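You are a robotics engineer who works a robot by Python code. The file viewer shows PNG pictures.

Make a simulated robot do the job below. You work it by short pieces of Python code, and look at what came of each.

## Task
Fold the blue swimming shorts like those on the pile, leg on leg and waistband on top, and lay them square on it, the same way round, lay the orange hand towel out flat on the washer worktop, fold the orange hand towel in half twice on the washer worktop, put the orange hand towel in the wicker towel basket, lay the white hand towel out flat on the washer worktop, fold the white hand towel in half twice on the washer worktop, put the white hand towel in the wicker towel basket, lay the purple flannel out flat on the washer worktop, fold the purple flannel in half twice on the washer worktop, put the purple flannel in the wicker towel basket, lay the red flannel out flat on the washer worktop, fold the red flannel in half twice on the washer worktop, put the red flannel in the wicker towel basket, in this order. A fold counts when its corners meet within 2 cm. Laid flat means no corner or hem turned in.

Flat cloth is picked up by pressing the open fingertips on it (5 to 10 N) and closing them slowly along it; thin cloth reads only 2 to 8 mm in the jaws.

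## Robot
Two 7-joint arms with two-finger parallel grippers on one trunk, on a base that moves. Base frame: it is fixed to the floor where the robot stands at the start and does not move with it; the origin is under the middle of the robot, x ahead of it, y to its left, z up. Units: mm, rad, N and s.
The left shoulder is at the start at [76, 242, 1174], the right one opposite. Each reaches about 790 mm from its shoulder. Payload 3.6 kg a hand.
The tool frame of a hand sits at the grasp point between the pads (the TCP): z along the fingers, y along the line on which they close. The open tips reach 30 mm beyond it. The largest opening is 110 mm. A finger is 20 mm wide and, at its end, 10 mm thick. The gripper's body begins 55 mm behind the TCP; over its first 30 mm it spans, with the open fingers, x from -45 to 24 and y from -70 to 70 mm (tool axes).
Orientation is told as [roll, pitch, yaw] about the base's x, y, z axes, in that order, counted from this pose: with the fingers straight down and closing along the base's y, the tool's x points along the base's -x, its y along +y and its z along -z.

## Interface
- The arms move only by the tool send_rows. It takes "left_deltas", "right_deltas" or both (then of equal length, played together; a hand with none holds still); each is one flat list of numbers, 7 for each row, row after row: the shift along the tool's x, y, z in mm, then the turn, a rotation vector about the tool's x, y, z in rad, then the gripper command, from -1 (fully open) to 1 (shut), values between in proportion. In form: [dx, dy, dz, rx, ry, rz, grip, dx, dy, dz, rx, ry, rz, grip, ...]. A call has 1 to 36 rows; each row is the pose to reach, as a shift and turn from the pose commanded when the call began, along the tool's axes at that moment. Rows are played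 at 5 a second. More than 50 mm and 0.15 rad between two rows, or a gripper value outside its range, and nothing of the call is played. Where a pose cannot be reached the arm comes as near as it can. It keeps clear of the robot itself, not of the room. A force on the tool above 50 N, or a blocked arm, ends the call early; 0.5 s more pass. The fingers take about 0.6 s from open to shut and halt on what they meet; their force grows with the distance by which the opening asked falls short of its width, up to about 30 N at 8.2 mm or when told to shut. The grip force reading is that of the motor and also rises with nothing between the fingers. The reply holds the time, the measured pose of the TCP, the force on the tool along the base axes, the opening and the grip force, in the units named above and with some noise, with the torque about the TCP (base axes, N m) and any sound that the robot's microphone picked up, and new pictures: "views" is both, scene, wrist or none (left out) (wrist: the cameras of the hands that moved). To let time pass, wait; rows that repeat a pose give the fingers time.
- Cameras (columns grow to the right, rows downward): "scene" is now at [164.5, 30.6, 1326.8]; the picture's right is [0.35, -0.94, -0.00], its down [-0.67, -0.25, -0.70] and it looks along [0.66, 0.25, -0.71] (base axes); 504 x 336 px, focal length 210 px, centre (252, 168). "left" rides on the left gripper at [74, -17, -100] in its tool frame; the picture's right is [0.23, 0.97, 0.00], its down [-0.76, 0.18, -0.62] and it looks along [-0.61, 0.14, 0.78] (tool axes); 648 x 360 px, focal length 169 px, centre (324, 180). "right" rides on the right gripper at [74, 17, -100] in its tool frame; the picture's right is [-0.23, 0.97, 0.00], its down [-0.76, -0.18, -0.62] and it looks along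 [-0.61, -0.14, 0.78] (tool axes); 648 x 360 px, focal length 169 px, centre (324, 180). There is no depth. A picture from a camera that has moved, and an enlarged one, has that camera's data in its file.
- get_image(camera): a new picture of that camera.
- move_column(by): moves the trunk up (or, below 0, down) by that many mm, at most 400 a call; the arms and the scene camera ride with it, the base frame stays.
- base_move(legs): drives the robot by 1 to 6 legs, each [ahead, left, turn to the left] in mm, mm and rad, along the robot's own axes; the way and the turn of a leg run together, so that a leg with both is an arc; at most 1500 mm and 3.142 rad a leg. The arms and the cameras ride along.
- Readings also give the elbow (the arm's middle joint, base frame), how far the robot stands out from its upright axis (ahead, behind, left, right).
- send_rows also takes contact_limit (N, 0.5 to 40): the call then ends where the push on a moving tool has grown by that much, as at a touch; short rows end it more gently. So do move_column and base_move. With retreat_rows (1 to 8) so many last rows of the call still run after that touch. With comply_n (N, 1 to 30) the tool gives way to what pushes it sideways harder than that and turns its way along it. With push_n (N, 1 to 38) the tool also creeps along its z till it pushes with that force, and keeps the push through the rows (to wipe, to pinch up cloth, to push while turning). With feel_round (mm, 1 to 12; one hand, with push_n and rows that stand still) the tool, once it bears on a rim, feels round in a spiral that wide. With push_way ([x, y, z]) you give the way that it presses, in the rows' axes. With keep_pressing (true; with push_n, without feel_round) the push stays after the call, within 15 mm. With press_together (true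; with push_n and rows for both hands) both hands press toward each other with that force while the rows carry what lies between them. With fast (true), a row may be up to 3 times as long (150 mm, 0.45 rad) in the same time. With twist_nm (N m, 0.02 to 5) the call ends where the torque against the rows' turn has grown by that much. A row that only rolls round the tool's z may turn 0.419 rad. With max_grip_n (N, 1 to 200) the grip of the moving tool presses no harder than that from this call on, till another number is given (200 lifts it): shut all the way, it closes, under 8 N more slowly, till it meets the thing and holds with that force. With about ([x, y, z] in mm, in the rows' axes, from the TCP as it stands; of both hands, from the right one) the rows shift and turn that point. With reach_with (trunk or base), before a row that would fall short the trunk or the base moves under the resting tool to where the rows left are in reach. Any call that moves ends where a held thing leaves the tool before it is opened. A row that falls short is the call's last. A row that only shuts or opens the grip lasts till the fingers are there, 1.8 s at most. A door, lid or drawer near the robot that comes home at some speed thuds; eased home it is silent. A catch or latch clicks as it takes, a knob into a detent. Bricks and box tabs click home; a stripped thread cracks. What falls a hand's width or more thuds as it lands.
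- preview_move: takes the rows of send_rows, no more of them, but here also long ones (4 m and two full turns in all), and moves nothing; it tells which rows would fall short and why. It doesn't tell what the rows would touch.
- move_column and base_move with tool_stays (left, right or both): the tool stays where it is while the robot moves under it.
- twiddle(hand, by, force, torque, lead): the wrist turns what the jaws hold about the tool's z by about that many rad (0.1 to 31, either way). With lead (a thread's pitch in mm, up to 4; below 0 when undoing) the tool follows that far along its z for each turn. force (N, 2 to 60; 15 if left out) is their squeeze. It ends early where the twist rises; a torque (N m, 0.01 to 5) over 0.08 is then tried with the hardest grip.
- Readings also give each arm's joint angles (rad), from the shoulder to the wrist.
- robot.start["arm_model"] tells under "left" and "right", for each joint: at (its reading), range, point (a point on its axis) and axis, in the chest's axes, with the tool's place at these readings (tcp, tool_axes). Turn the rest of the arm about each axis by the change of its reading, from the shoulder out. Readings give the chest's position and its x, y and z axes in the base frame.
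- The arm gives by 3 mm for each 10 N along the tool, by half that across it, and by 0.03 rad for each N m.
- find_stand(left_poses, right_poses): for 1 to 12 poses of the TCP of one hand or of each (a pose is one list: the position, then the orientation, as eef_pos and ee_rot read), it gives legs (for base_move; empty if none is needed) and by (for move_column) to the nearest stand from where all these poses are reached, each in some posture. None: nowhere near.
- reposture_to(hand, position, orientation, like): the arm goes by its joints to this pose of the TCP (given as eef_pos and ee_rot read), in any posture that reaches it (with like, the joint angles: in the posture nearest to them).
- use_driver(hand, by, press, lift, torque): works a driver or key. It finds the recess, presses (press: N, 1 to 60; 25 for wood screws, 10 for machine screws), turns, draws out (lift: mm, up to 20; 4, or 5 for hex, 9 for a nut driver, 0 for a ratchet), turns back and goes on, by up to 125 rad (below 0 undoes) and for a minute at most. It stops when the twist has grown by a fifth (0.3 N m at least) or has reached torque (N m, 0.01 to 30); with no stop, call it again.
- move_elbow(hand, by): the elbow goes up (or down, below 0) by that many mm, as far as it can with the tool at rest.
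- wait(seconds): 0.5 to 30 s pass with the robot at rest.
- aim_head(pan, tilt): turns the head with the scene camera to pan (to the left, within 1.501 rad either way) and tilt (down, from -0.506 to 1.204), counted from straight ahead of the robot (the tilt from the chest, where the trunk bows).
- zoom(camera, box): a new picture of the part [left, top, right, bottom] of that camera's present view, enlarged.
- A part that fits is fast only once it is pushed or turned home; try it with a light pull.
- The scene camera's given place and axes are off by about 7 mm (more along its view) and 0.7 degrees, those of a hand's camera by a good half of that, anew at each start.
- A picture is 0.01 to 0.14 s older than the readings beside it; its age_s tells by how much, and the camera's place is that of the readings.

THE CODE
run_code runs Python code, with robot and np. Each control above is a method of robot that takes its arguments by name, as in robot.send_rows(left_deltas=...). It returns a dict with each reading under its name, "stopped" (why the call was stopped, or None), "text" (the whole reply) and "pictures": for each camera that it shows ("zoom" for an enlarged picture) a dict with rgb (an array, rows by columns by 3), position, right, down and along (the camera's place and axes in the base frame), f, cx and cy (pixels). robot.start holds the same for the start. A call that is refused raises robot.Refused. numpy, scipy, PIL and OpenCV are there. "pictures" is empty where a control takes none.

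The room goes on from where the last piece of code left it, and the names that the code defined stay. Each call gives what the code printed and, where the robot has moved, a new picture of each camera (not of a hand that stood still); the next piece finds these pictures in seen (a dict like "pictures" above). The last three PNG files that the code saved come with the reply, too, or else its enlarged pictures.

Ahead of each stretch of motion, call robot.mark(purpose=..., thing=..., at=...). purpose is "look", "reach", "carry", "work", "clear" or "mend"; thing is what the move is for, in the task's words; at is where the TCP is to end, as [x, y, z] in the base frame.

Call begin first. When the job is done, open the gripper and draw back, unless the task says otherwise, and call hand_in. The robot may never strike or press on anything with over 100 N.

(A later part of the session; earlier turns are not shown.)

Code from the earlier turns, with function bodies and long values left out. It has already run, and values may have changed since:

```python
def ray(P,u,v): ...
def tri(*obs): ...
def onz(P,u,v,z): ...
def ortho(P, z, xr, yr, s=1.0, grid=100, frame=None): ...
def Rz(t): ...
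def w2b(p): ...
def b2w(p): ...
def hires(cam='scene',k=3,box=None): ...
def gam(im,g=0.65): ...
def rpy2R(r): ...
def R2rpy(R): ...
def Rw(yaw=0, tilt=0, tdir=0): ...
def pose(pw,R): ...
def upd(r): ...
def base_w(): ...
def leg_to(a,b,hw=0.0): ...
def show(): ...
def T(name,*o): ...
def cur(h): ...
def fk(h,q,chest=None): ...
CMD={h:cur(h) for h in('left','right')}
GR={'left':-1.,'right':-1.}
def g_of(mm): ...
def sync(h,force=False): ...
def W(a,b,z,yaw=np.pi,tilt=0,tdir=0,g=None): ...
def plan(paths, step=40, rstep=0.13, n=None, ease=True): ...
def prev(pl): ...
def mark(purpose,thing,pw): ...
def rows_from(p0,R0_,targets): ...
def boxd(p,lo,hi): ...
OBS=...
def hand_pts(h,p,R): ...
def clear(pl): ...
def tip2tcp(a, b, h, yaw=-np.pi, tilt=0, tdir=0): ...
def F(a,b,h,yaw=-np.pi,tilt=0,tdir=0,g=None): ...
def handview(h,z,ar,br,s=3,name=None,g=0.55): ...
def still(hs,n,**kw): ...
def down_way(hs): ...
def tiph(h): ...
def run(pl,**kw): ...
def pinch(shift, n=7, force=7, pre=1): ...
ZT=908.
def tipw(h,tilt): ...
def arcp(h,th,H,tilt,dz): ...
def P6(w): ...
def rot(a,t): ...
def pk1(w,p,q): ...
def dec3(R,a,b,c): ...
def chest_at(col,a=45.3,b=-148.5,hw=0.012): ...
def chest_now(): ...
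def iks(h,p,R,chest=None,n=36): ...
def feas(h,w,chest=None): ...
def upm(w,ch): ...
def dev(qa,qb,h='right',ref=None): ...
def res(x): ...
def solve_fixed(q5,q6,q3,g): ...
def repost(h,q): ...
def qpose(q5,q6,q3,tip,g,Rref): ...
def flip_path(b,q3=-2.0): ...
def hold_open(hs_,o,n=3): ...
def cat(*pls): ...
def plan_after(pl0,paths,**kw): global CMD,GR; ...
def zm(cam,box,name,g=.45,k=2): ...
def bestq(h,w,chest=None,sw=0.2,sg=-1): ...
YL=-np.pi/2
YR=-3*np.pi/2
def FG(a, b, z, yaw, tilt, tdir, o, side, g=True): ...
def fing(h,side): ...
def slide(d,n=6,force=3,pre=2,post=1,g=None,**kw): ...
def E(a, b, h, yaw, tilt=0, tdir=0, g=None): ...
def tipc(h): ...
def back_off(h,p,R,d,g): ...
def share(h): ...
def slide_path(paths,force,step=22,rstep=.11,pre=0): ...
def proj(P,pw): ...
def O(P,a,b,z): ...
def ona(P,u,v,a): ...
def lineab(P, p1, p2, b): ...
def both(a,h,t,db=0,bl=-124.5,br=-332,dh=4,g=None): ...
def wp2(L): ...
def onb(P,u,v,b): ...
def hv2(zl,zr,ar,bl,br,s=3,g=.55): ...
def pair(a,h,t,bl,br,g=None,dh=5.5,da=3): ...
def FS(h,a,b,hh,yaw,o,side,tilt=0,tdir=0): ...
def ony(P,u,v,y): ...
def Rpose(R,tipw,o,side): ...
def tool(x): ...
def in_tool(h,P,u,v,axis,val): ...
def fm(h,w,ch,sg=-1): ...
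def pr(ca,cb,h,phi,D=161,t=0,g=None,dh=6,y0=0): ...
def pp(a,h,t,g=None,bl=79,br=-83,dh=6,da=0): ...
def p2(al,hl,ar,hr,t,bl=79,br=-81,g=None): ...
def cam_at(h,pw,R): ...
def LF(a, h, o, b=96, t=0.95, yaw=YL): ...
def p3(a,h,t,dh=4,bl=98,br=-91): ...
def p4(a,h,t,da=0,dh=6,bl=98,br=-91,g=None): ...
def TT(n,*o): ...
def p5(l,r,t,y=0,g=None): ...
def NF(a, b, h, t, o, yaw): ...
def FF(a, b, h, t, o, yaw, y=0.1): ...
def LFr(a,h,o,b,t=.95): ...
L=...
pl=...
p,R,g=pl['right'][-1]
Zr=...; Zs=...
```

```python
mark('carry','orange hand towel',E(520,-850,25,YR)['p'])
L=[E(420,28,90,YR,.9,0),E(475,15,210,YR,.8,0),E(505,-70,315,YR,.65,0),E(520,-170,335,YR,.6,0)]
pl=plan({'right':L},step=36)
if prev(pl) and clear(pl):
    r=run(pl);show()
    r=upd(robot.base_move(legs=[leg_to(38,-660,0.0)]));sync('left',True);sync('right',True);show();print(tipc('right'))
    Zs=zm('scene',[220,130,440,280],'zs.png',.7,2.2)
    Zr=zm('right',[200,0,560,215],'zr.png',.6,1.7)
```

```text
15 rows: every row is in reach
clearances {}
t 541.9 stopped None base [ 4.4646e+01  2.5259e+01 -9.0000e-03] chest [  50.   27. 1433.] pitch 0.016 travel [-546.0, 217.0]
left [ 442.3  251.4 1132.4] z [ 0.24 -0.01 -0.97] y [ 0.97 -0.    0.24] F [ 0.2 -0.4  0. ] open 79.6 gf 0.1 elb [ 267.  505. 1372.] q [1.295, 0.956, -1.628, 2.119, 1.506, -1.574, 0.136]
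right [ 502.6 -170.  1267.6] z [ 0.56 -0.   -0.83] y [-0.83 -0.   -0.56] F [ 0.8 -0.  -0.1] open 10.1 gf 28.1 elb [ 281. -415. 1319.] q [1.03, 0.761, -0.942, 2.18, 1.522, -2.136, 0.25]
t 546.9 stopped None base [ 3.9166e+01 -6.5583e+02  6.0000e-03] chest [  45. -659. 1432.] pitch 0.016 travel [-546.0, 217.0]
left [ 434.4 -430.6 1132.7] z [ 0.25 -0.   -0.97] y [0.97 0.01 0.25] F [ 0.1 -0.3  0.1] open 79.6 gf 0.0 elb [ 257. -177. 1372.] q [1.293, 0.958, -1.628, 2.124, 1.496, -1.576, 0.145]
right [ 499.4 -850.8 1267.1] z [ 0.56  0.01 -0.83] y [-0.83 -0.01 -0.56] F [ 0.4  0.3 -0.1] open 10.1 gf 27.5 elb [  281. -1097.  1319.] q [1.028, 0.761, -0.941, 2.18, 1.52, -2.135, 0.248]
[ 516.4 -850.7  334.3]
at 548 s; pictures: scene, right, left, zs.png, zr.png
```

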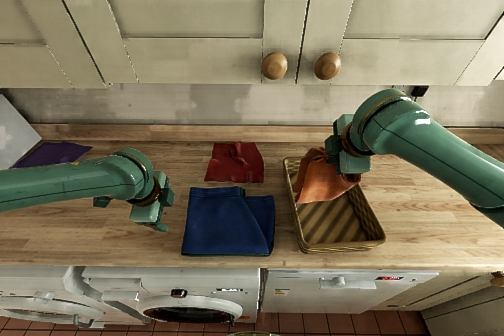

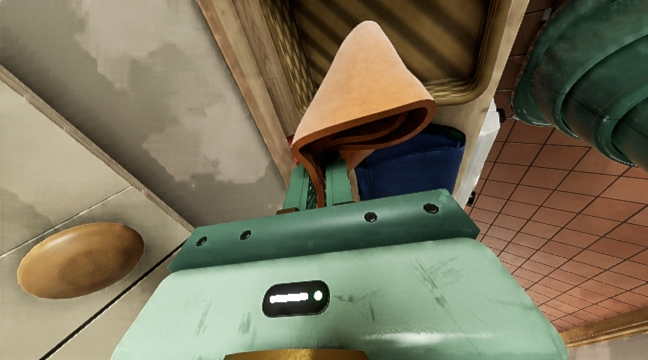

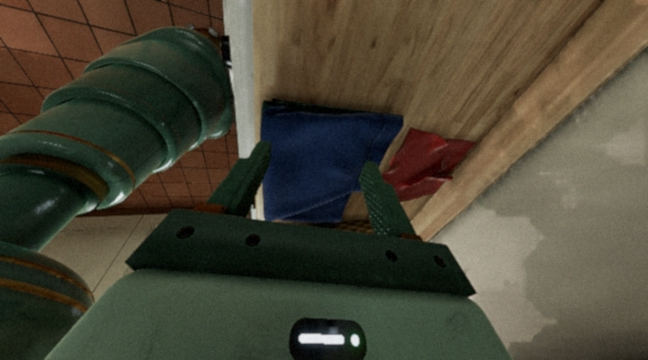

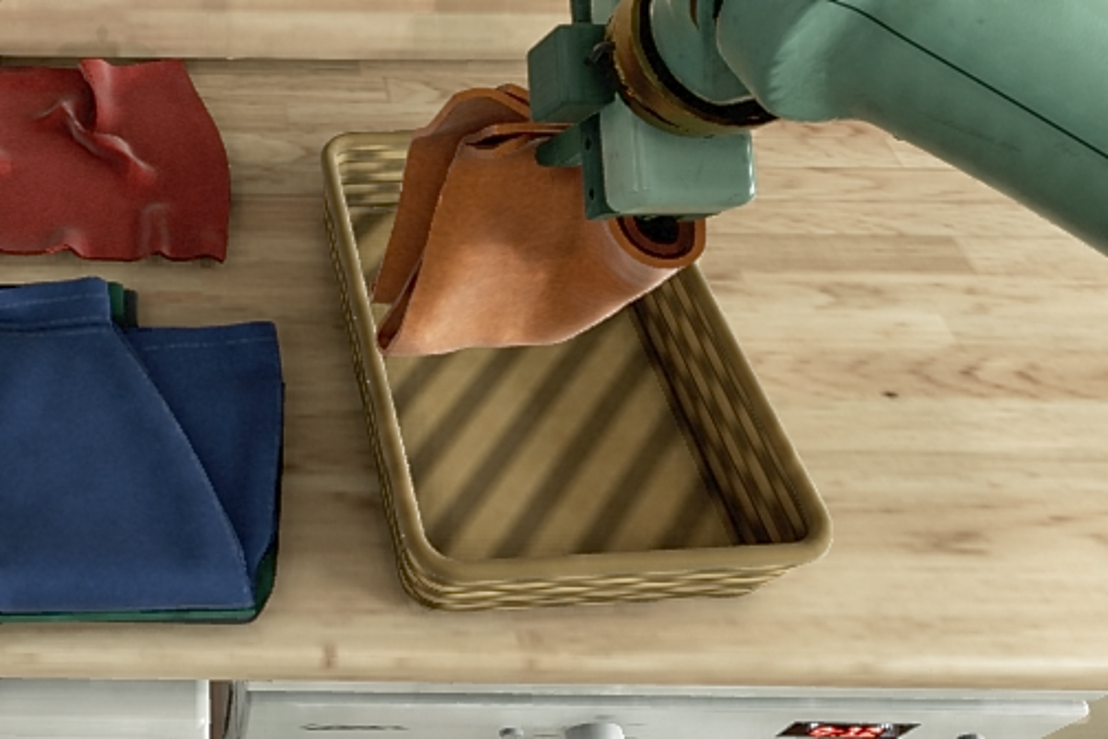

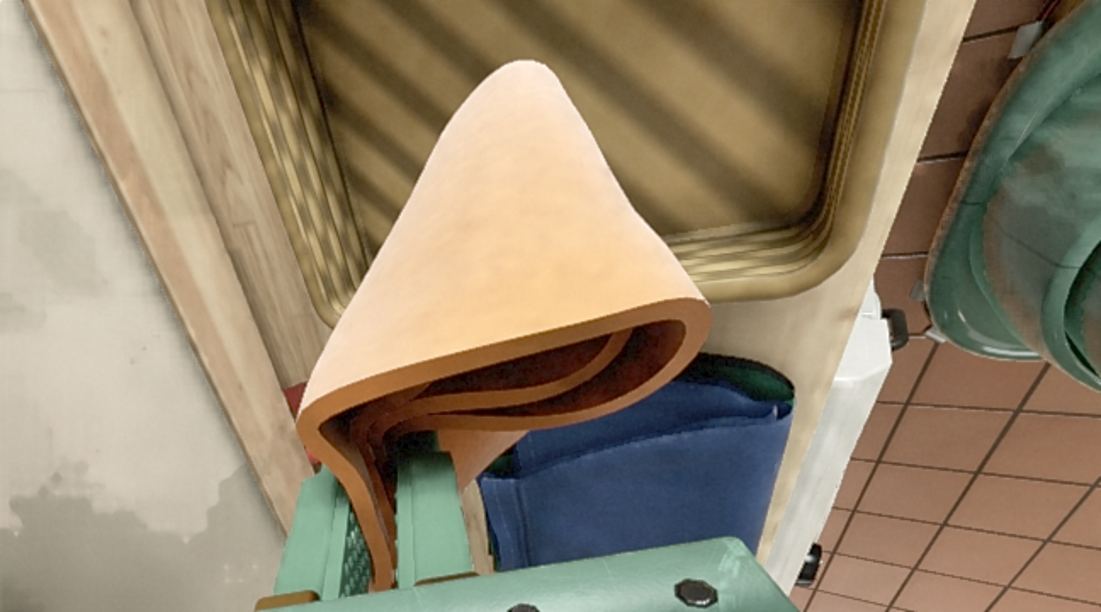

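```python
ZR=ZT+85
for n,uv in dict(farL=(335,150),nearL=(428,545),nearR=(808,535),rightmid=(692,275),left_mid=(385,370)).items(): print(n,b2w(onz(Zs,*uv,ZR)).round())
print('floor right wall',b2w(onz(Zs,735,543,ZT+5)).round(),b2w(onz(Zs,632,308,ZT+5)).round())
print('R cam floor',[b2w(onz(Zr,u,v,ZT+11)).round() for u,v in [(660,237),(790,218),(820,180),(855,10),(300,10),(362,250)]])
print('R cam rim',[b2w(onz(Zr,u,v,ZR+6)).round() for u,v in [(700,278),(790,265),(850,190),(890,10),(235,10),(325,280)]])
for a in (520,540,560): print(a,[ (ona(Zs,u,v,a)-[0,0,ZT]) for u,v in [(385,353),(372,295),(470,348),(560,340)]])
for h in (130,150,170): print(h,b2w(onz(Zr,522,62,ZT+h)).round())
TT('fold top',(Zs,690,262),(Zr,708,315))
```

```text
farL [ 762. -791.  993.]
nearL [ 421. -810.  993.]
nearR [  428. -1040.   993.]
rightmid [  630. -1040.   993.]
left_mid [ 545. -802.  993.]
floor right wall [  461. -1039.   913.] [  660. -1031.   913.]
R cam floor [array([ 508., -822.,  919.]), array([ 435., -826.,  919.]), array([ 426., -844.,  919.]), array([ 430., -918.,  919.]), array([  784., -1010.,   919.]), array([ 779., -835.,  919.])]
R cam rim [array([ 470., -818.,  999.]), array([ 429., -822.,  999.]), array([ 414., -854.,  999.]), array([ 419., -916.,  999.]), array([  774., -1008.,   999.]), array([ 763., -832.,  999.])]
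520 [array([ 520. , -789.9,  140.4]), array([ 520. , -773.6,  198.7]), array([ 520. , -841.9,  146.1]), array([ 520. , -895.4,  154.9])]
540 [array([ 540. , -797. ,  111.9]), array([ 540. , -779.8,  173.3]), array([ 540. , -851.7,  118. ]), array([ 540. , -908.1,  127.2])]
560 [array([ 560. , -804. ,   83.5]), array([ 560. , -786. ,  147.9]), array([ 560. , -861.5,   89.8]), array([ 560. , -920.8,   99.5])]
130 [ 555. -934. 1038.]
150 [ 547. -933. 1058.]
170 [ 539. -933. 1078.]
fold top [ 439.9 -885.5  325.6] [0.9 0.9]
at 548 s; pictures: none, as the robot has not moved
```

```python
def Rr(a,b,h,t,g=None,y=.045): return E(a,b,h,YR+y,t,y,g)
L=[Rr(620,-872,330,.8),Rr(705,-880,285,.95),Rr(700,-882,240,.95),Rr(665,-882,205,.95),Rr(620,-882,160,.9)]
pl=plan({'right':L},step=28)
pl2=plan_after(pl,{'right':[Rr(572,-878,95,.65),Rr(543,-872,45,.35),Rr(540,-866,32,.3),Rr(520,-866,38,.1,60)]})
prev(pl2)
if prev(pl) and clear(pl):
    r=run(pl);show();print(tipc('right'))
    Zs=zm('scene',[260,130,410,260],'zs.png',.7,2.2)
    Zr=zm('right',[200,0,560,215],'zr.png',.6,1.7)
```

```text
23 rows: every row is in reach
15 rows: every row is in reach
clearances {('right', 'cupboard'): 1}
at 549 s; pictures: scene
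```

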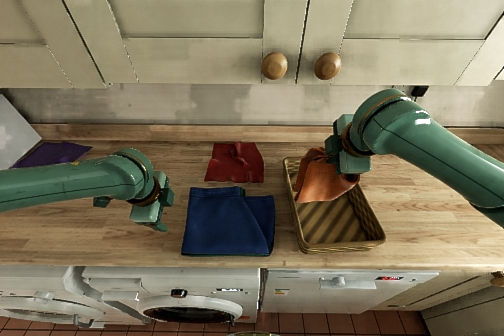

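```python
Ps=seen['scene'];print(ona(Ps,275,66,650),ona(Ps,327,66,650))
OBS['knobs2']=([635,-860,1345],[700,-660,1430])
L=[Rr(560,-880,305,.8),Rr(640,-884,266,.95),Rr(698,-882,243,.97),Rr(668,-882,205,.95),Rr(622,-882,160,.9)]
pl=plan({'right':L},step=28)
if prev(pl) and clear(pl):
    r=run(pl);show();print(tipc('right'))
    Zs=zm('scene',[260,130,410,260],'zs.png',.7,2.2)
    Zr=zm('right',[200,0,560,215],'zr.png',.6,1.7)
```

```text
[ 650.  -707.9 1401.3] [ 650.  -827.9 1401.5]
13 rows: every row is in reach
clearances {('right', 'knobs2'): 46, ('right', 'cupboard'): 50}
t 551.6 stopped None base [ 3.92260e+01 -6.55639e+02  6.00000e-03] chest [  45. -658. 1432.] pitch 0.016 travel [-546.0, 217.0]
left [ 434.4 -430.  1132.6] z [ 0.25 -0.   -0.97] y [0.97 0.01 0.25] F [-0.1 -0.5 -0.1] open 79.6 gf 0.0 elb [ 257. -176. 1372.] q [1.293, 0.958, -1.628, 2.124, 1.496, -1.576, 0.145]
right [ 598.6 -882.7 1086.4] z [ 0.78  0.03 -0.62] y [-0.62 -0.03 -0.78] F [ 0.9 -0.1  0. ] open 10.0 gf 27.2 elb [  229. -1074.  1230.] q [0.628, 0.67, -0.956, 1.669, 0.45, -1.094, -0.29]
[ 622.  -881.8  159.8]
at 552 s; pictures: scene, right, zs.png, zr.png
```

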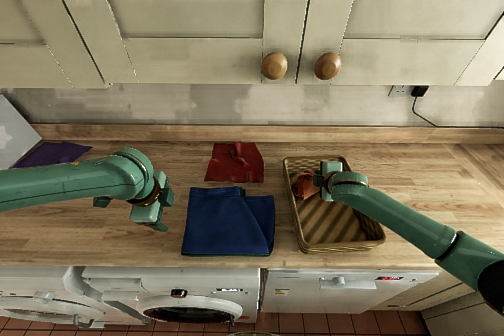

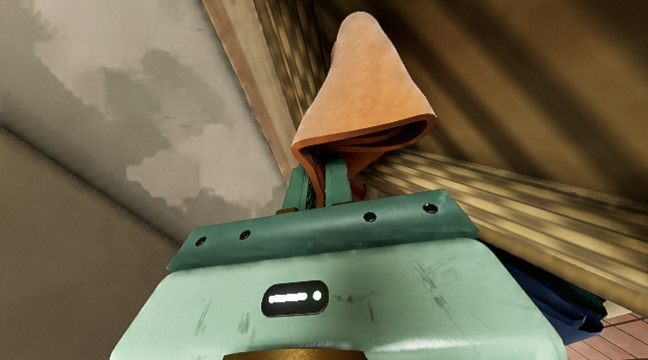

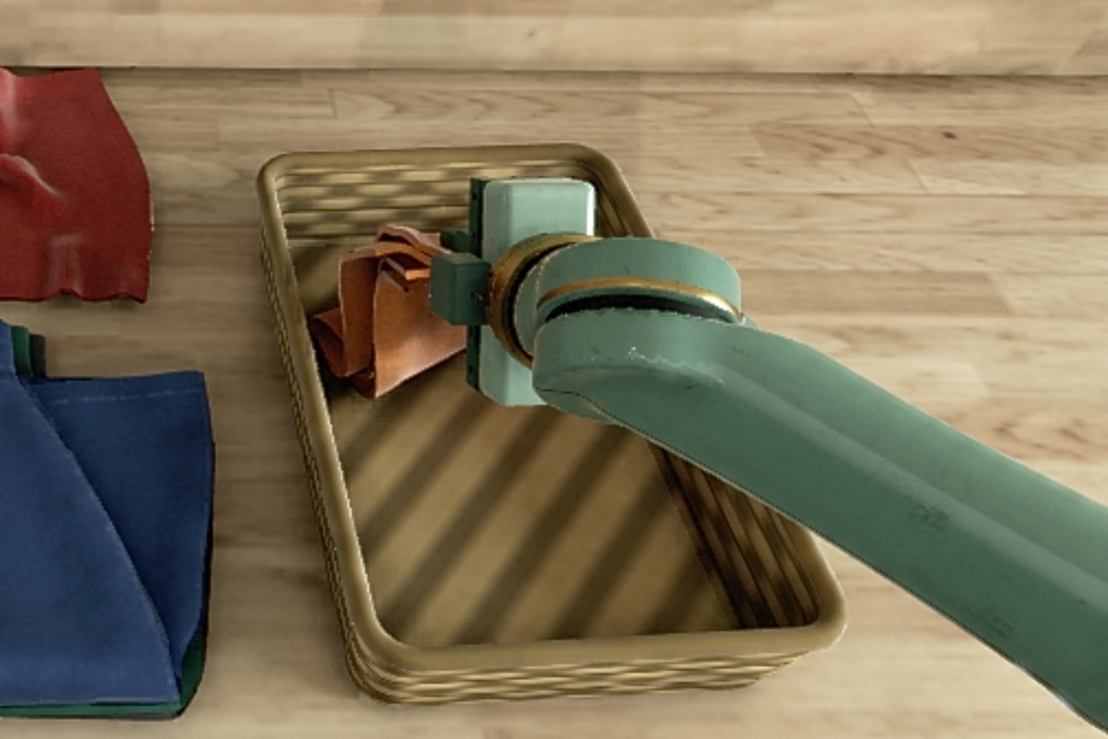

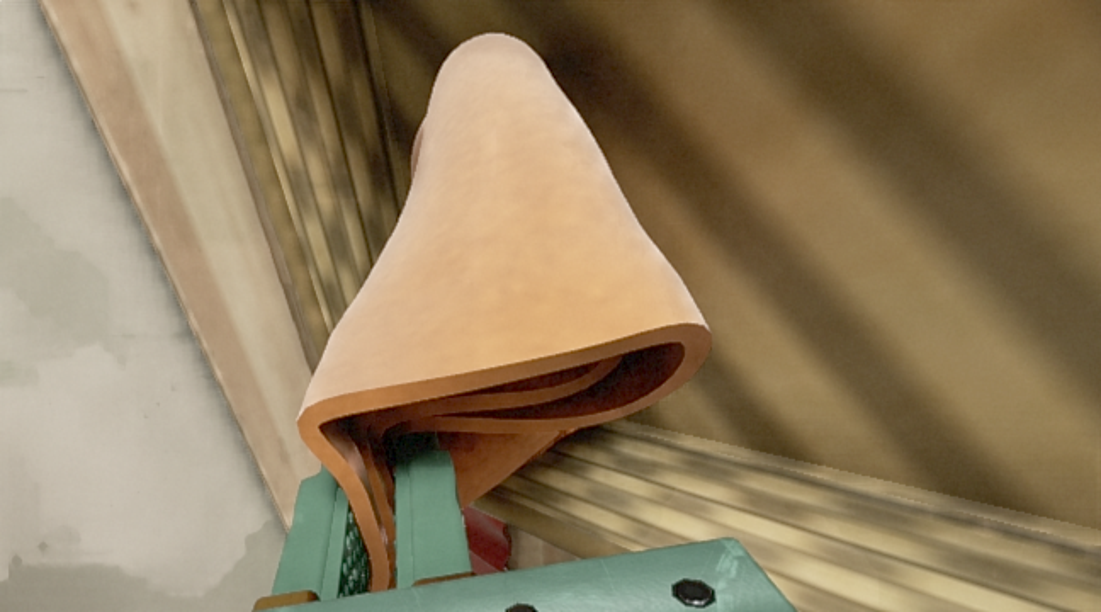

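```python
Zs2=zm('scene',[285,163,345,208],'zs.png',.6,2.2)
print([b2w(onz(Zs,u,v,ZT+12)).round() for u,v in [(310,320),(375,397),(330,375)]])
```

```text
[array([ 686., -818.,  920.]), array([ 619., -853.,  920.]), array([ 637., -825.,  920.])]
at 552 s; pictures: zs.png
```

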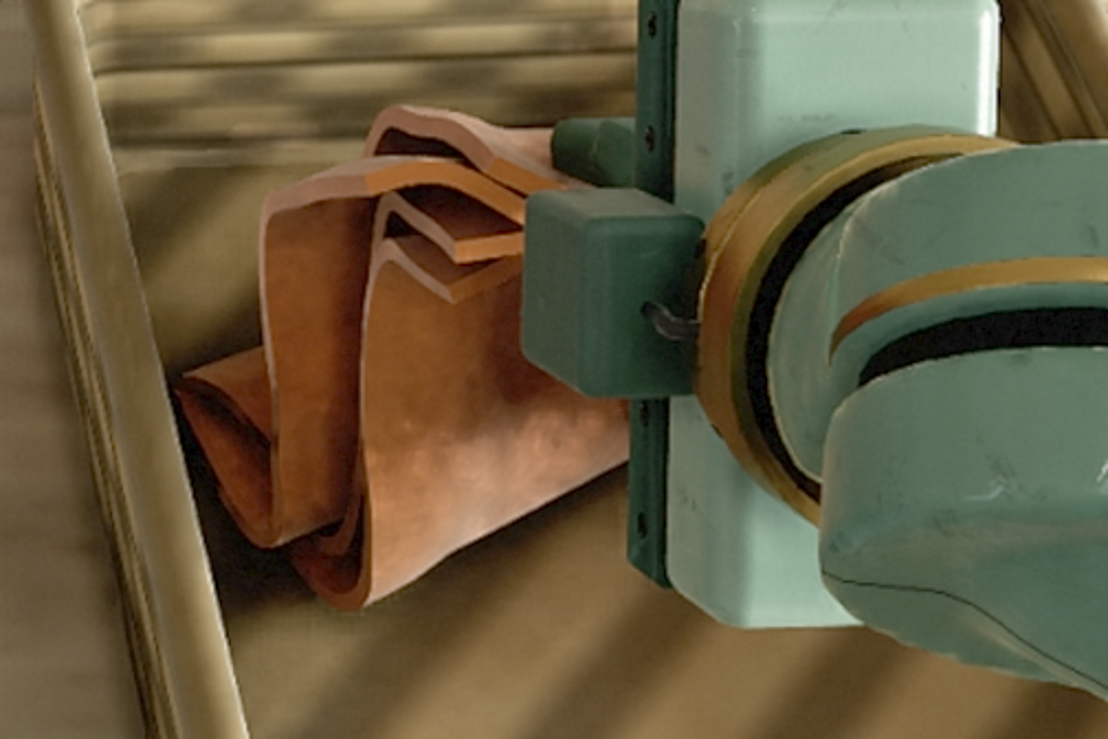

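```python
print(b2w(onz(Zr,495,35,ZT+25)).round())
L=[Rr(565,-882,120,.7),Rr(515,-880,80,.4),Rr(490,-878,52,.15)]
pl=plan({'right':L},step=22)
if prev(pl) and clear(pl):
    r=run(pl);show();print(tipc('right'))
    Zs=zm('scene',[270,150,405,260],'zs.png',.6,2.2)
    Zr=zm('right',[140,0,560,235],'zr.png',.6,1.7)
```

```text
[ 695. -972.  933.]
9 rows: every row is in reach
clearances {}
t 554.6 stopped None base [ 3.92260e+01 -6.55639e+02  6.00000e-03] chest [  45. -658. 1432.] pitch 0.016 travel [-546.0, 217.0]
left [ 434.4 -430.1 1132.6] z [ 0.25 -0.   -0.97] y [0.97 0.01 0.25] F [ 0.1 -0.4  0. ] open 79.6 gf 0.1 elb [ 256. -177. 1372.] q [1.293, 0.958, -1.628, 2.124, 1.496, -1.576, 0.145]
right [ 485.9 -876.8  990.3] z [ 0.16  0.01 -0.99] y [-0.99 -0.05 -0.16] F [0.9 0.5 0.1] open 10.0 gf 27.7 elb [  237. -1062.  1226.] q [0.651, 0.628, -1.03, 1.569, 1.232, -1.614, -0.344]
[ 490.6 -876.5   52.7]
at 555 s; pictures: scene, right, zs.png, zr.png
```

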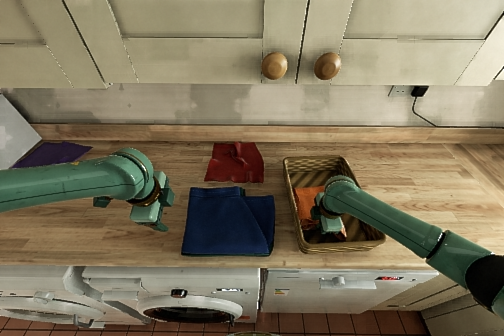

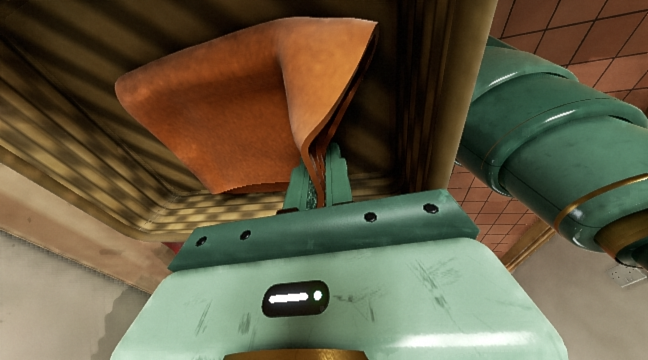

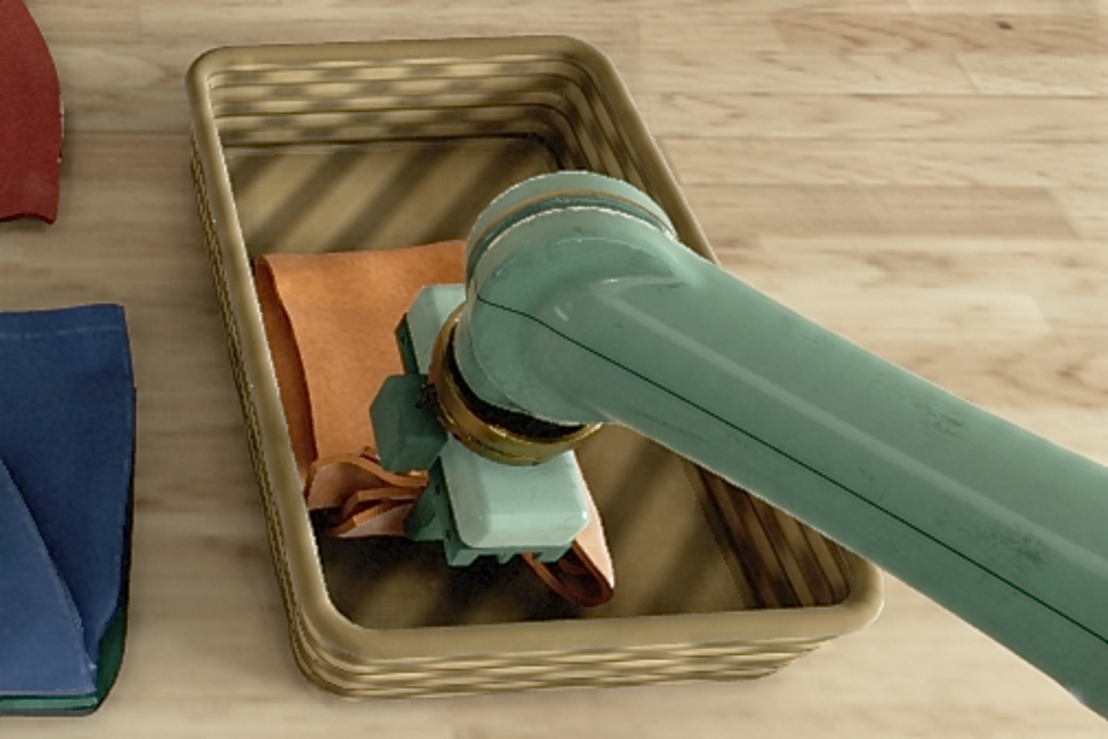

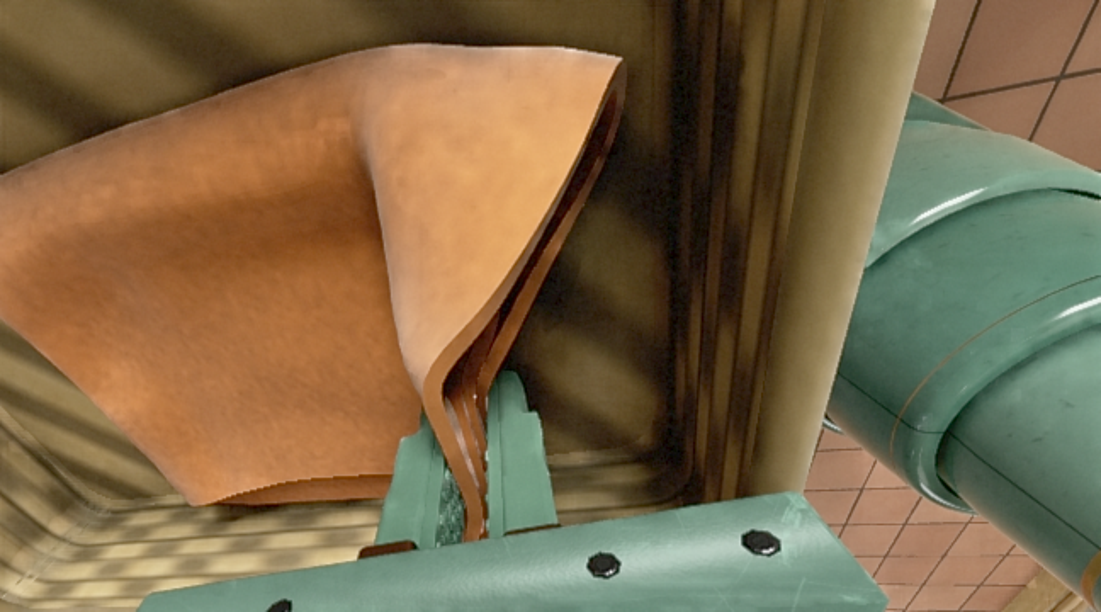

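```python
for z in (8,14):
    print(z,[b2w(onz(Zr,u,v,ZT+z)).round() for u,v in [(555,458),(630,448),(662,400),(665,250),(660,60),(130,500),(390,487)]])
print([b2w(onz(Zr,u,v,ZT+26)).round() for u,v in [(197,503),(300,478),(385,475),(300,500)]], b2w(onz(Zr,622,58,ZT+40)).round())
Zs2=zm('scene',[295,200,355,245],'zs.png',.55,2.2)
```

```text
8 [array([ 473., -818.,  916.]), array([ 438., -822.,  916.]), array([ 426., -846.,  916.]), array([ 429., -906.,  916.]), array([ 434., -955.,  916.]), array([ 751., -801.,  916.]), array([ 565., -803.,  916.])]
14 [array([ 473., -823.,  922.]), array([ 439., -826.,  922.]), array([ 427., -850.,  922.]), array([ 430., -908.,  922.]), array([ 434., -955.,  922.]), array([ 741., -806.,  922.]), array([ 561., -809.,  922.])]
[array([ 675., -813.,  934.]), array([ 601., -828.,  934.]), array([ 554., -827.,  934.]), array([ 608., -812.,  934.])] [ 446. -957.  948.]
at 555 s; pictures: zs.png
```

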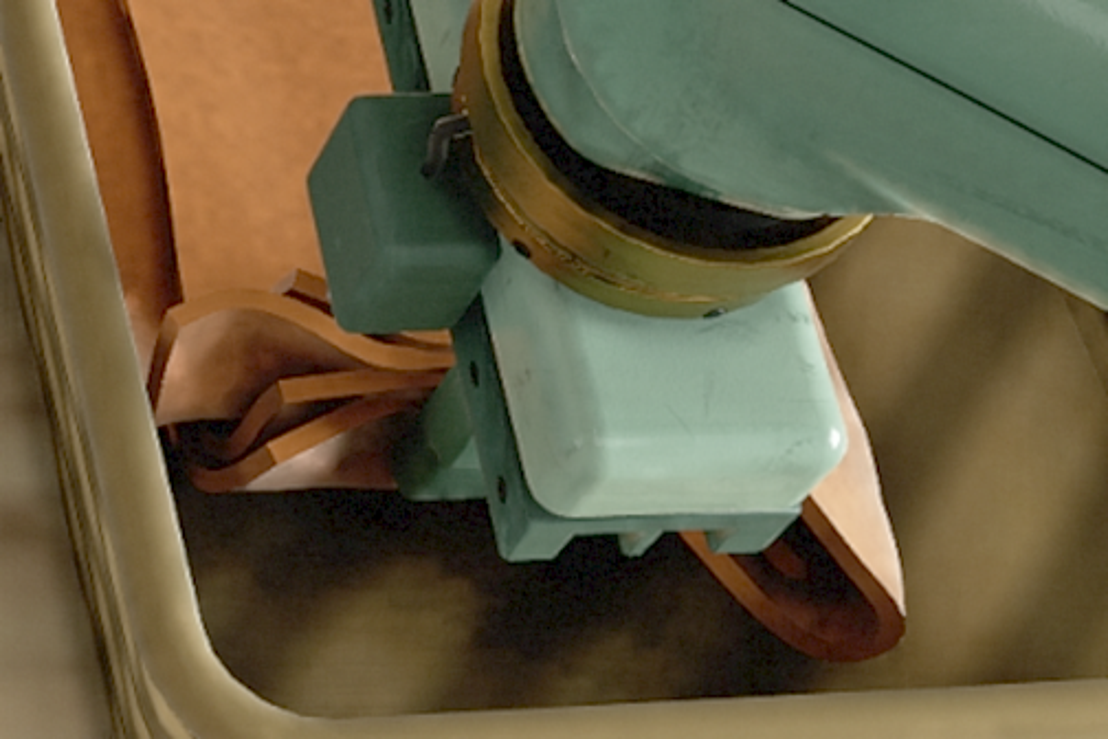

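```python
pl=plan({'right':[Rr(478,-881,33,.12)]},n=3)
pl=plan_after(pl,{'right':[FF(483,-881,34,.12,36,YR,.045)]},n=3,ease=False)
pl=plan_after(pl,{'right':[FF(482,-881,60,.08,38,YR,.045),Rr(500,-885,90,0,60)]},step=16)
if prev(pl):
    mark('clear','orange hand towel',Rr(500,-885,90,0,60)['p'])
    r=run(pl);show();print(tipc('right'))
    Zs=zm('scene',[270,150,405,260],'zs.png',.6,2.2)
    Zr=zm('right',[160,20,500,225],'zr.png',.55,1.7)
```

```text
13 rows: every row is in reach
t 557.8 stopped None base [ 3.92260e+01 -6.55639e+02  6.00000e-03] chest [  45. -658. 1432.] pitch 0.016 travel [-546.0, 217.0]
left [ 434.3 -430.1 1132.6] z [ 0.25 -0.   -0.97] y [0.97 0.01 0.25] F [ 0.  -0.3  0.1] open 79.6 gf 0.1 elb [ 256. -177. 1372.] q [1.293, 0.958, -1.628, 2.124, 1.496, -1.576, 0.145]
right [ 499.9 -884.  1028.2] z [ 0.  0. -1.] y [-1.   -0.05 -0.  ] F [0.4 0.2 0.4] open 60.5 gf 0.1 elb [  266. -1054.  1248.] q [0.785, 0.599, -1.025, 1.477, 1.522, -1.848, -0.323]
[ 500.  -884.    90.2]
at 558 s; pictures: scene, right, zs.png, zr.png
```

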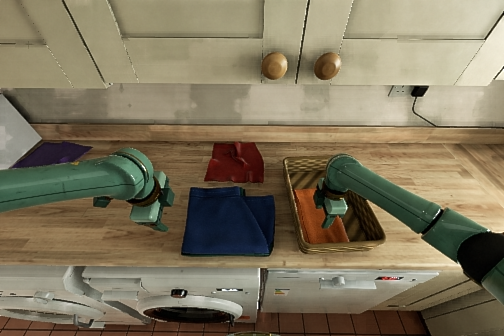

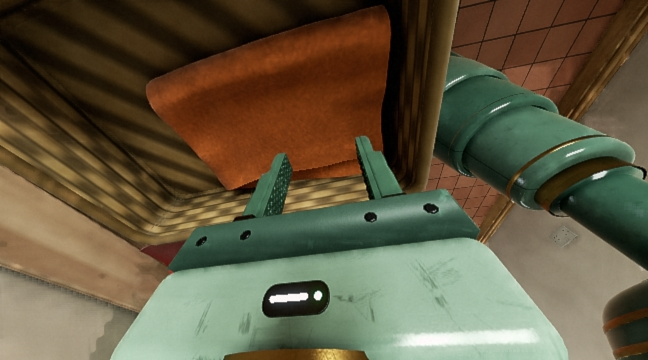

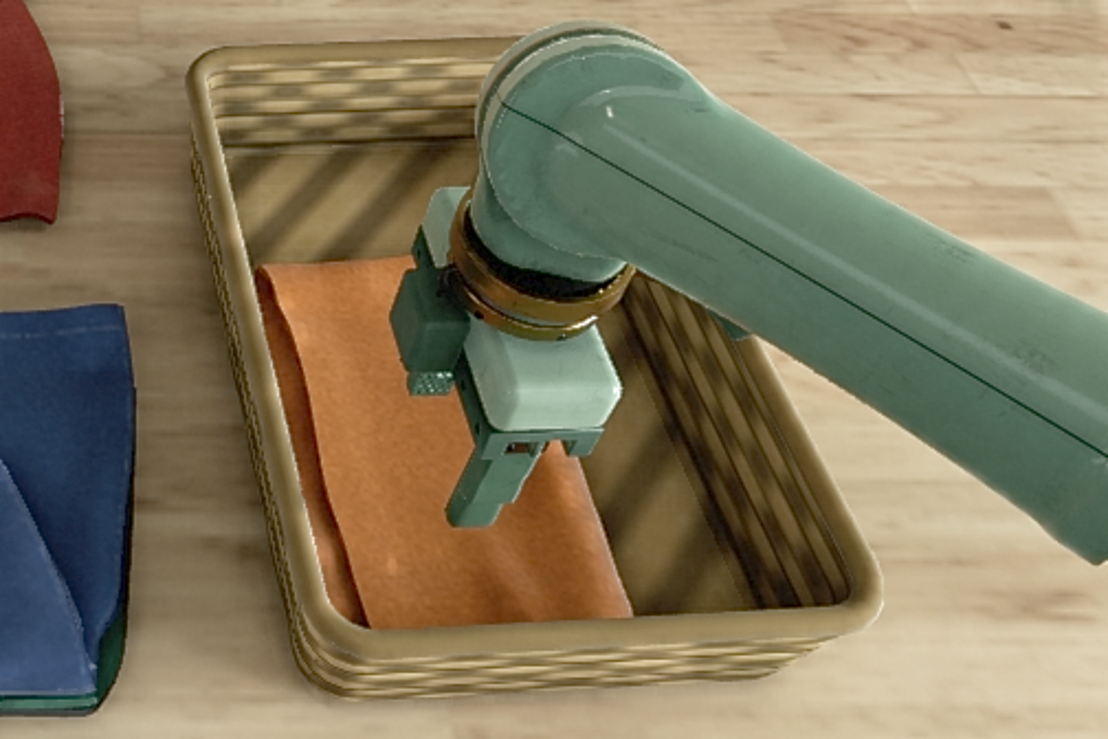

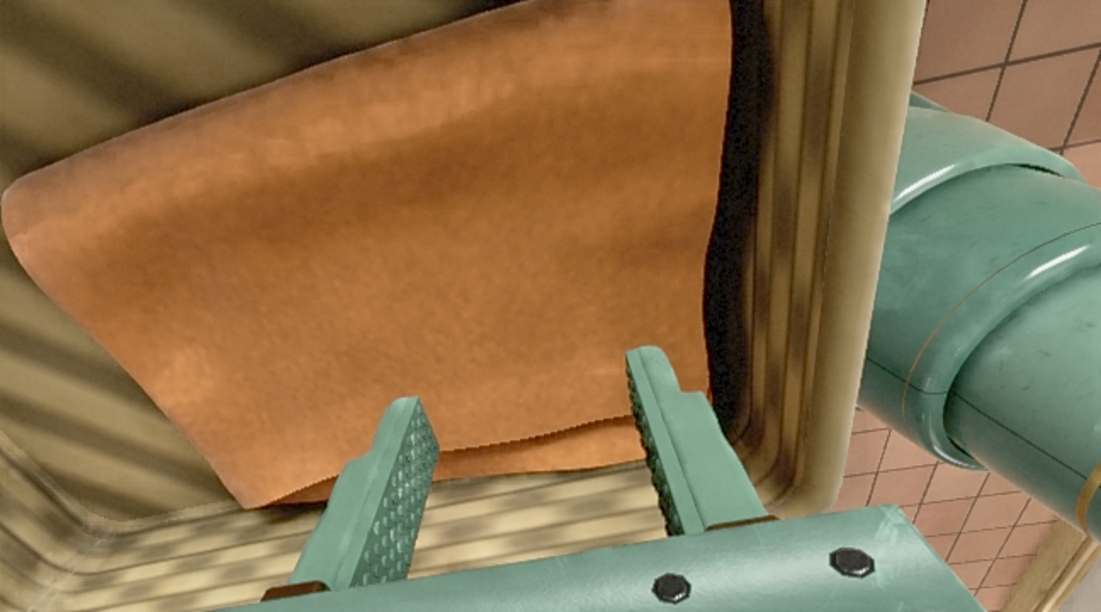

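```python
mark('work','orange hand towel',Rr(522,-862,28,0,60)['p'])
pl=plan({'right':[Rr(520,-876,55,0,60),Rr(522,-874,31,0,60)]},step=18)
if prev(pl):
    r=run(pl);show();print(tipc('right'))
    Zr=zm('right',[300,100,470,205],'zr.png',.5,1.7)
```

```text
6 rows: every row is in reach
t 559.9 stopped None base [ 3.92260e+01 -6.55639e+02  6.00000e-03] chest [  45. -658. 1432.] pitch 0.016 travel [-546.0, 217.0]
left [ 434.2 -429.9 1132.6] z [ 0.25 -0.   -0.97] y [0.97 0.01 0.25] F [-0.  -0.4  0. ] open 79.6 gf 0.0 elb [ 256. -177. 1372.] q [1.293, 0.958, -1.628, 2.124, 1.494, -1.576, 0.145]
right [ 522.3 -873.6  970.4] z [ 0.  0. -1.] y [-1.   -0.05 -0.  ] F [ 1.  -0.2  3.1] open 59.5 gf 0.0 elb [  277. -1012.  1230.] q [0.771, 0.452, -1.033, 1.178, 1.372, -1.662, -0.524]
[ 522.4 -873.4   32.4]
at 560 s; pictures: scene, right, zr.png
```

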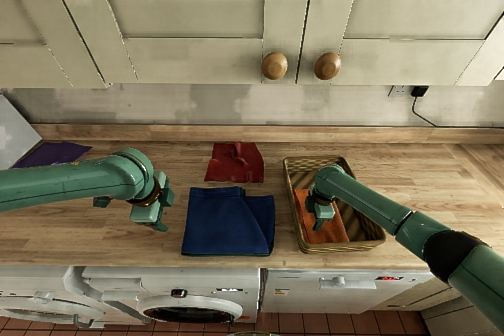

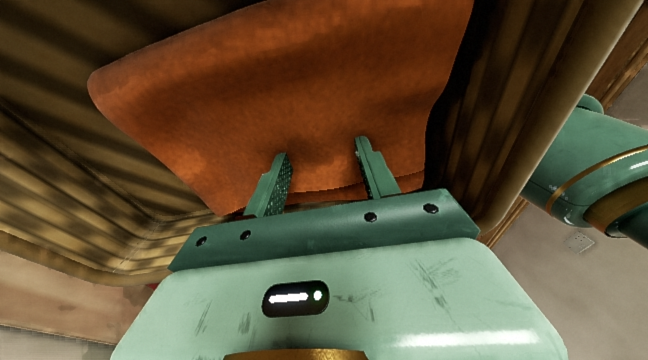

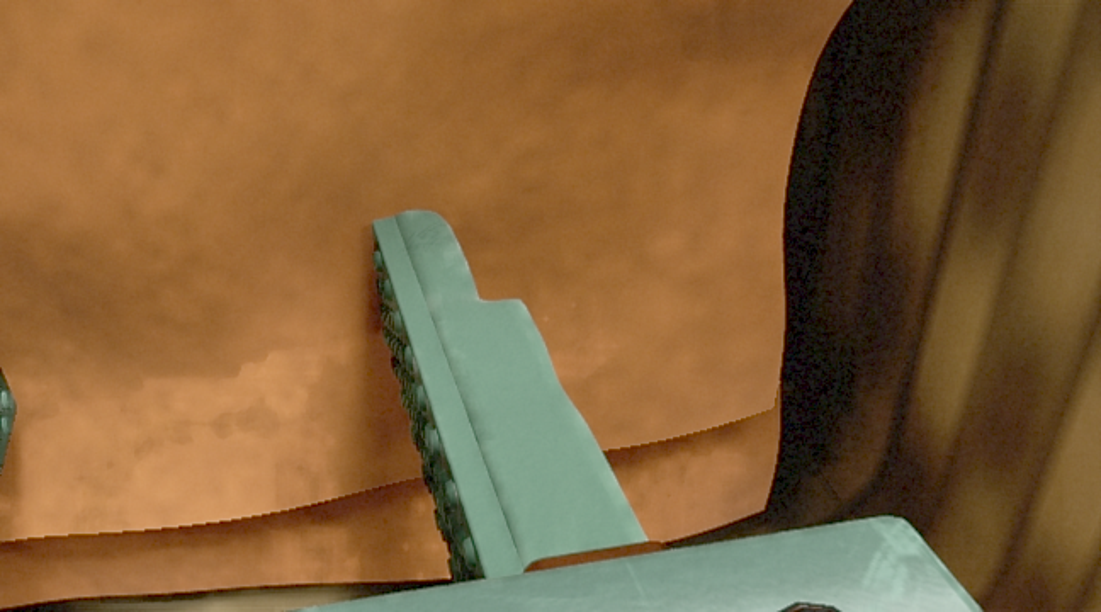

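```python
print('L4',b2w(onz(Zr,775,408,ZT+33)).round(1),'L3',b2w(onz(Zr,767,512,ZT+26)).round(1))
p,R=CMD['right'];d=w2b([1,14,0])
r=run({'right':[(p+d*k/4+[0,0,.5],R,GR['right']) for k in (1,2,3,4,4)]});show();print(tipc('right'))
Zr=zm('right',[300,100,470,205],'zr.png',.5,1.7)
print(b2w(onz(Zr,775,408,ZT+33)).round(1))
Zs=zm('scene',[270,150,405,260],'zs.png',.6,2.2)
```

```text
L4 [ 434.9 -841.5  941. ] L3 [ 428.1 -811.4  934. ]
t 561.3 stopped None base [ 3.92260e+01 -6.55639e+02  6.00000e-03] chest [  45. -658. 1432.] pitch 0.016 travel [-546.0, 217.0]
left [ 434.2 -430.3 1132.7] z [ 0.25 -0.   -0.97] y [0.97 0.01 0.25] F [-0.1 -0.3  0. ] open 79.6 gf 0.1 elb [ 256. -177. 1372.] q [1.293, 0.958, -1.628, 2.124, 1.496, -1.576, 0.145]
right [ 523.6 -860.1  969.9] z [ 0. -0. -1.] y [-1.   -0.04 -0.  ] F [ 0.3 -2.6  3.4] open 59.7 gf 0.1 elb [  281. -1003.  1229.] q [0.78, 0.419, -1.044, 1.161, 1.361, -1.67, -0.499]
[ 523.6 -860.2   31.9]
[ 436.4 -828.8  941. ]
at 561 s; pictures: scene, right, zr.png, zs.png
```

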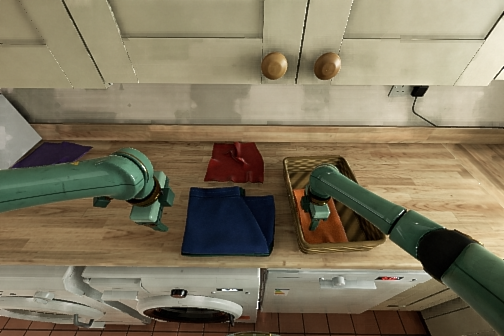

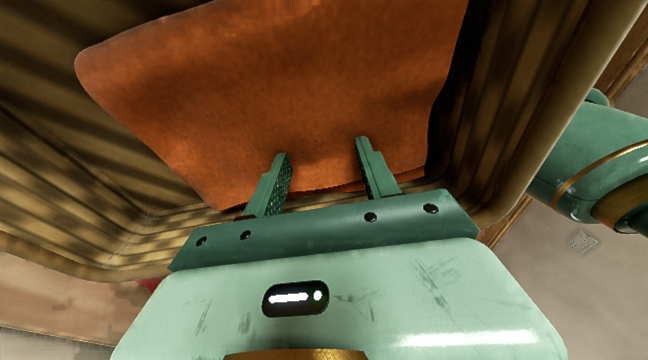

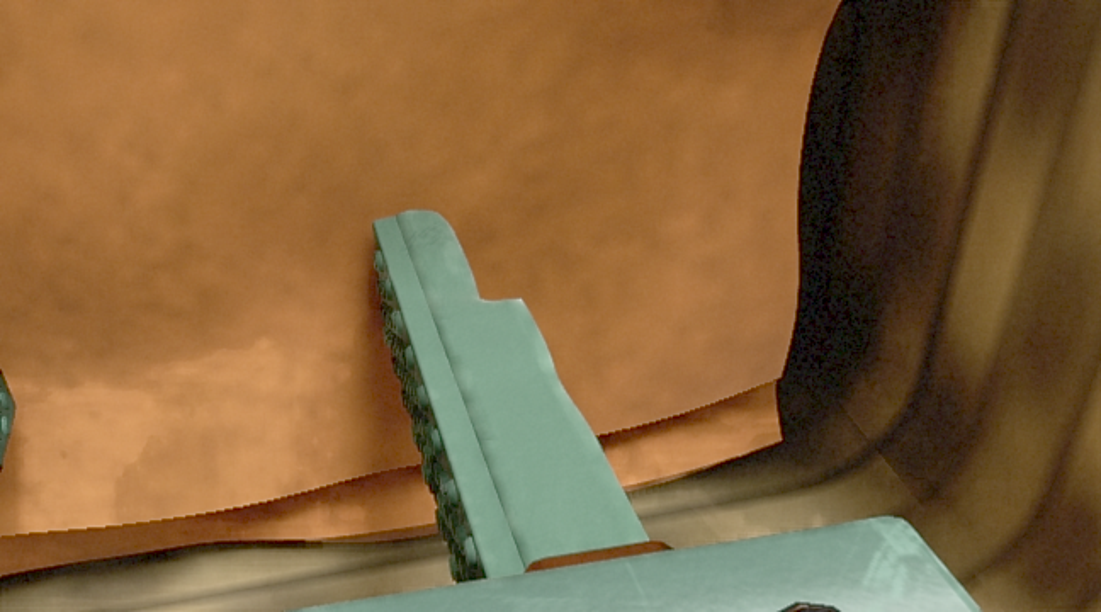

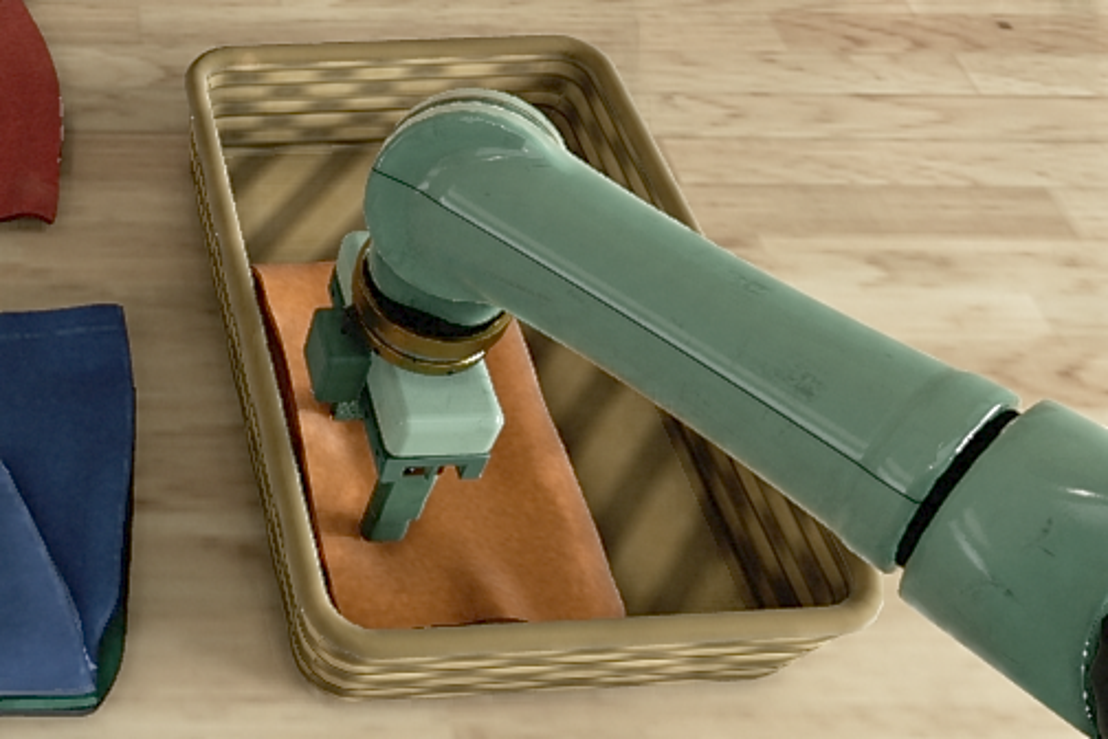

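```python
mark('clear','orange hand towel',Rr(475,-790,135,0,90)['p'])
pl=plan({'right':[Rr(520,-860,70,0,70),Rr(500,-835,122,0,85),Rr(462,-790,135,0,90)]},step=25)
if prev(pl):
    r=run(pl);show();print(tipc('right'))
    Zr=zm('right',[250,50,410,160],'zr.png',.5,1.7)
    Zs=zm('scene',[270,150,405,260],'zs.png',.6,2.2)
```

```text
8 rows: every row is in reach
t 563.3 stopped None base [ 3.92260e+01 -6.55639e+02  6.00000e-03] chest [  45. -658. 1432.] pitch 0.016 travel [-546.0, 217.0]
left [ 434.4 -430.  1132.6] z [ 0.25 -0.   -0.97] y [0.97 0.01 0.25] F [ 0.  -0.2 -0.1] open 79.6 gf 0.0 elb [ 256. -177. 1372.] q [1.293, 0.958, -1.628, 2.124, 1.496, -1.576, 0.145]
right [ 462.  -789.2 1072.5] z [-0. -0. -1.] y [-1.   -0.04  0.  ] F [0.7 0.2 0.4] open 89.7 gf 0.1 elb [  291. -1022.  1251.] q [0.866, 0.489, -1.133, 1.677, 1.646, -2.059, 0.098]
[ 462.  -789.3  134.5]
at 563 s; pictures: scene, right, zr.png, zs.png
```

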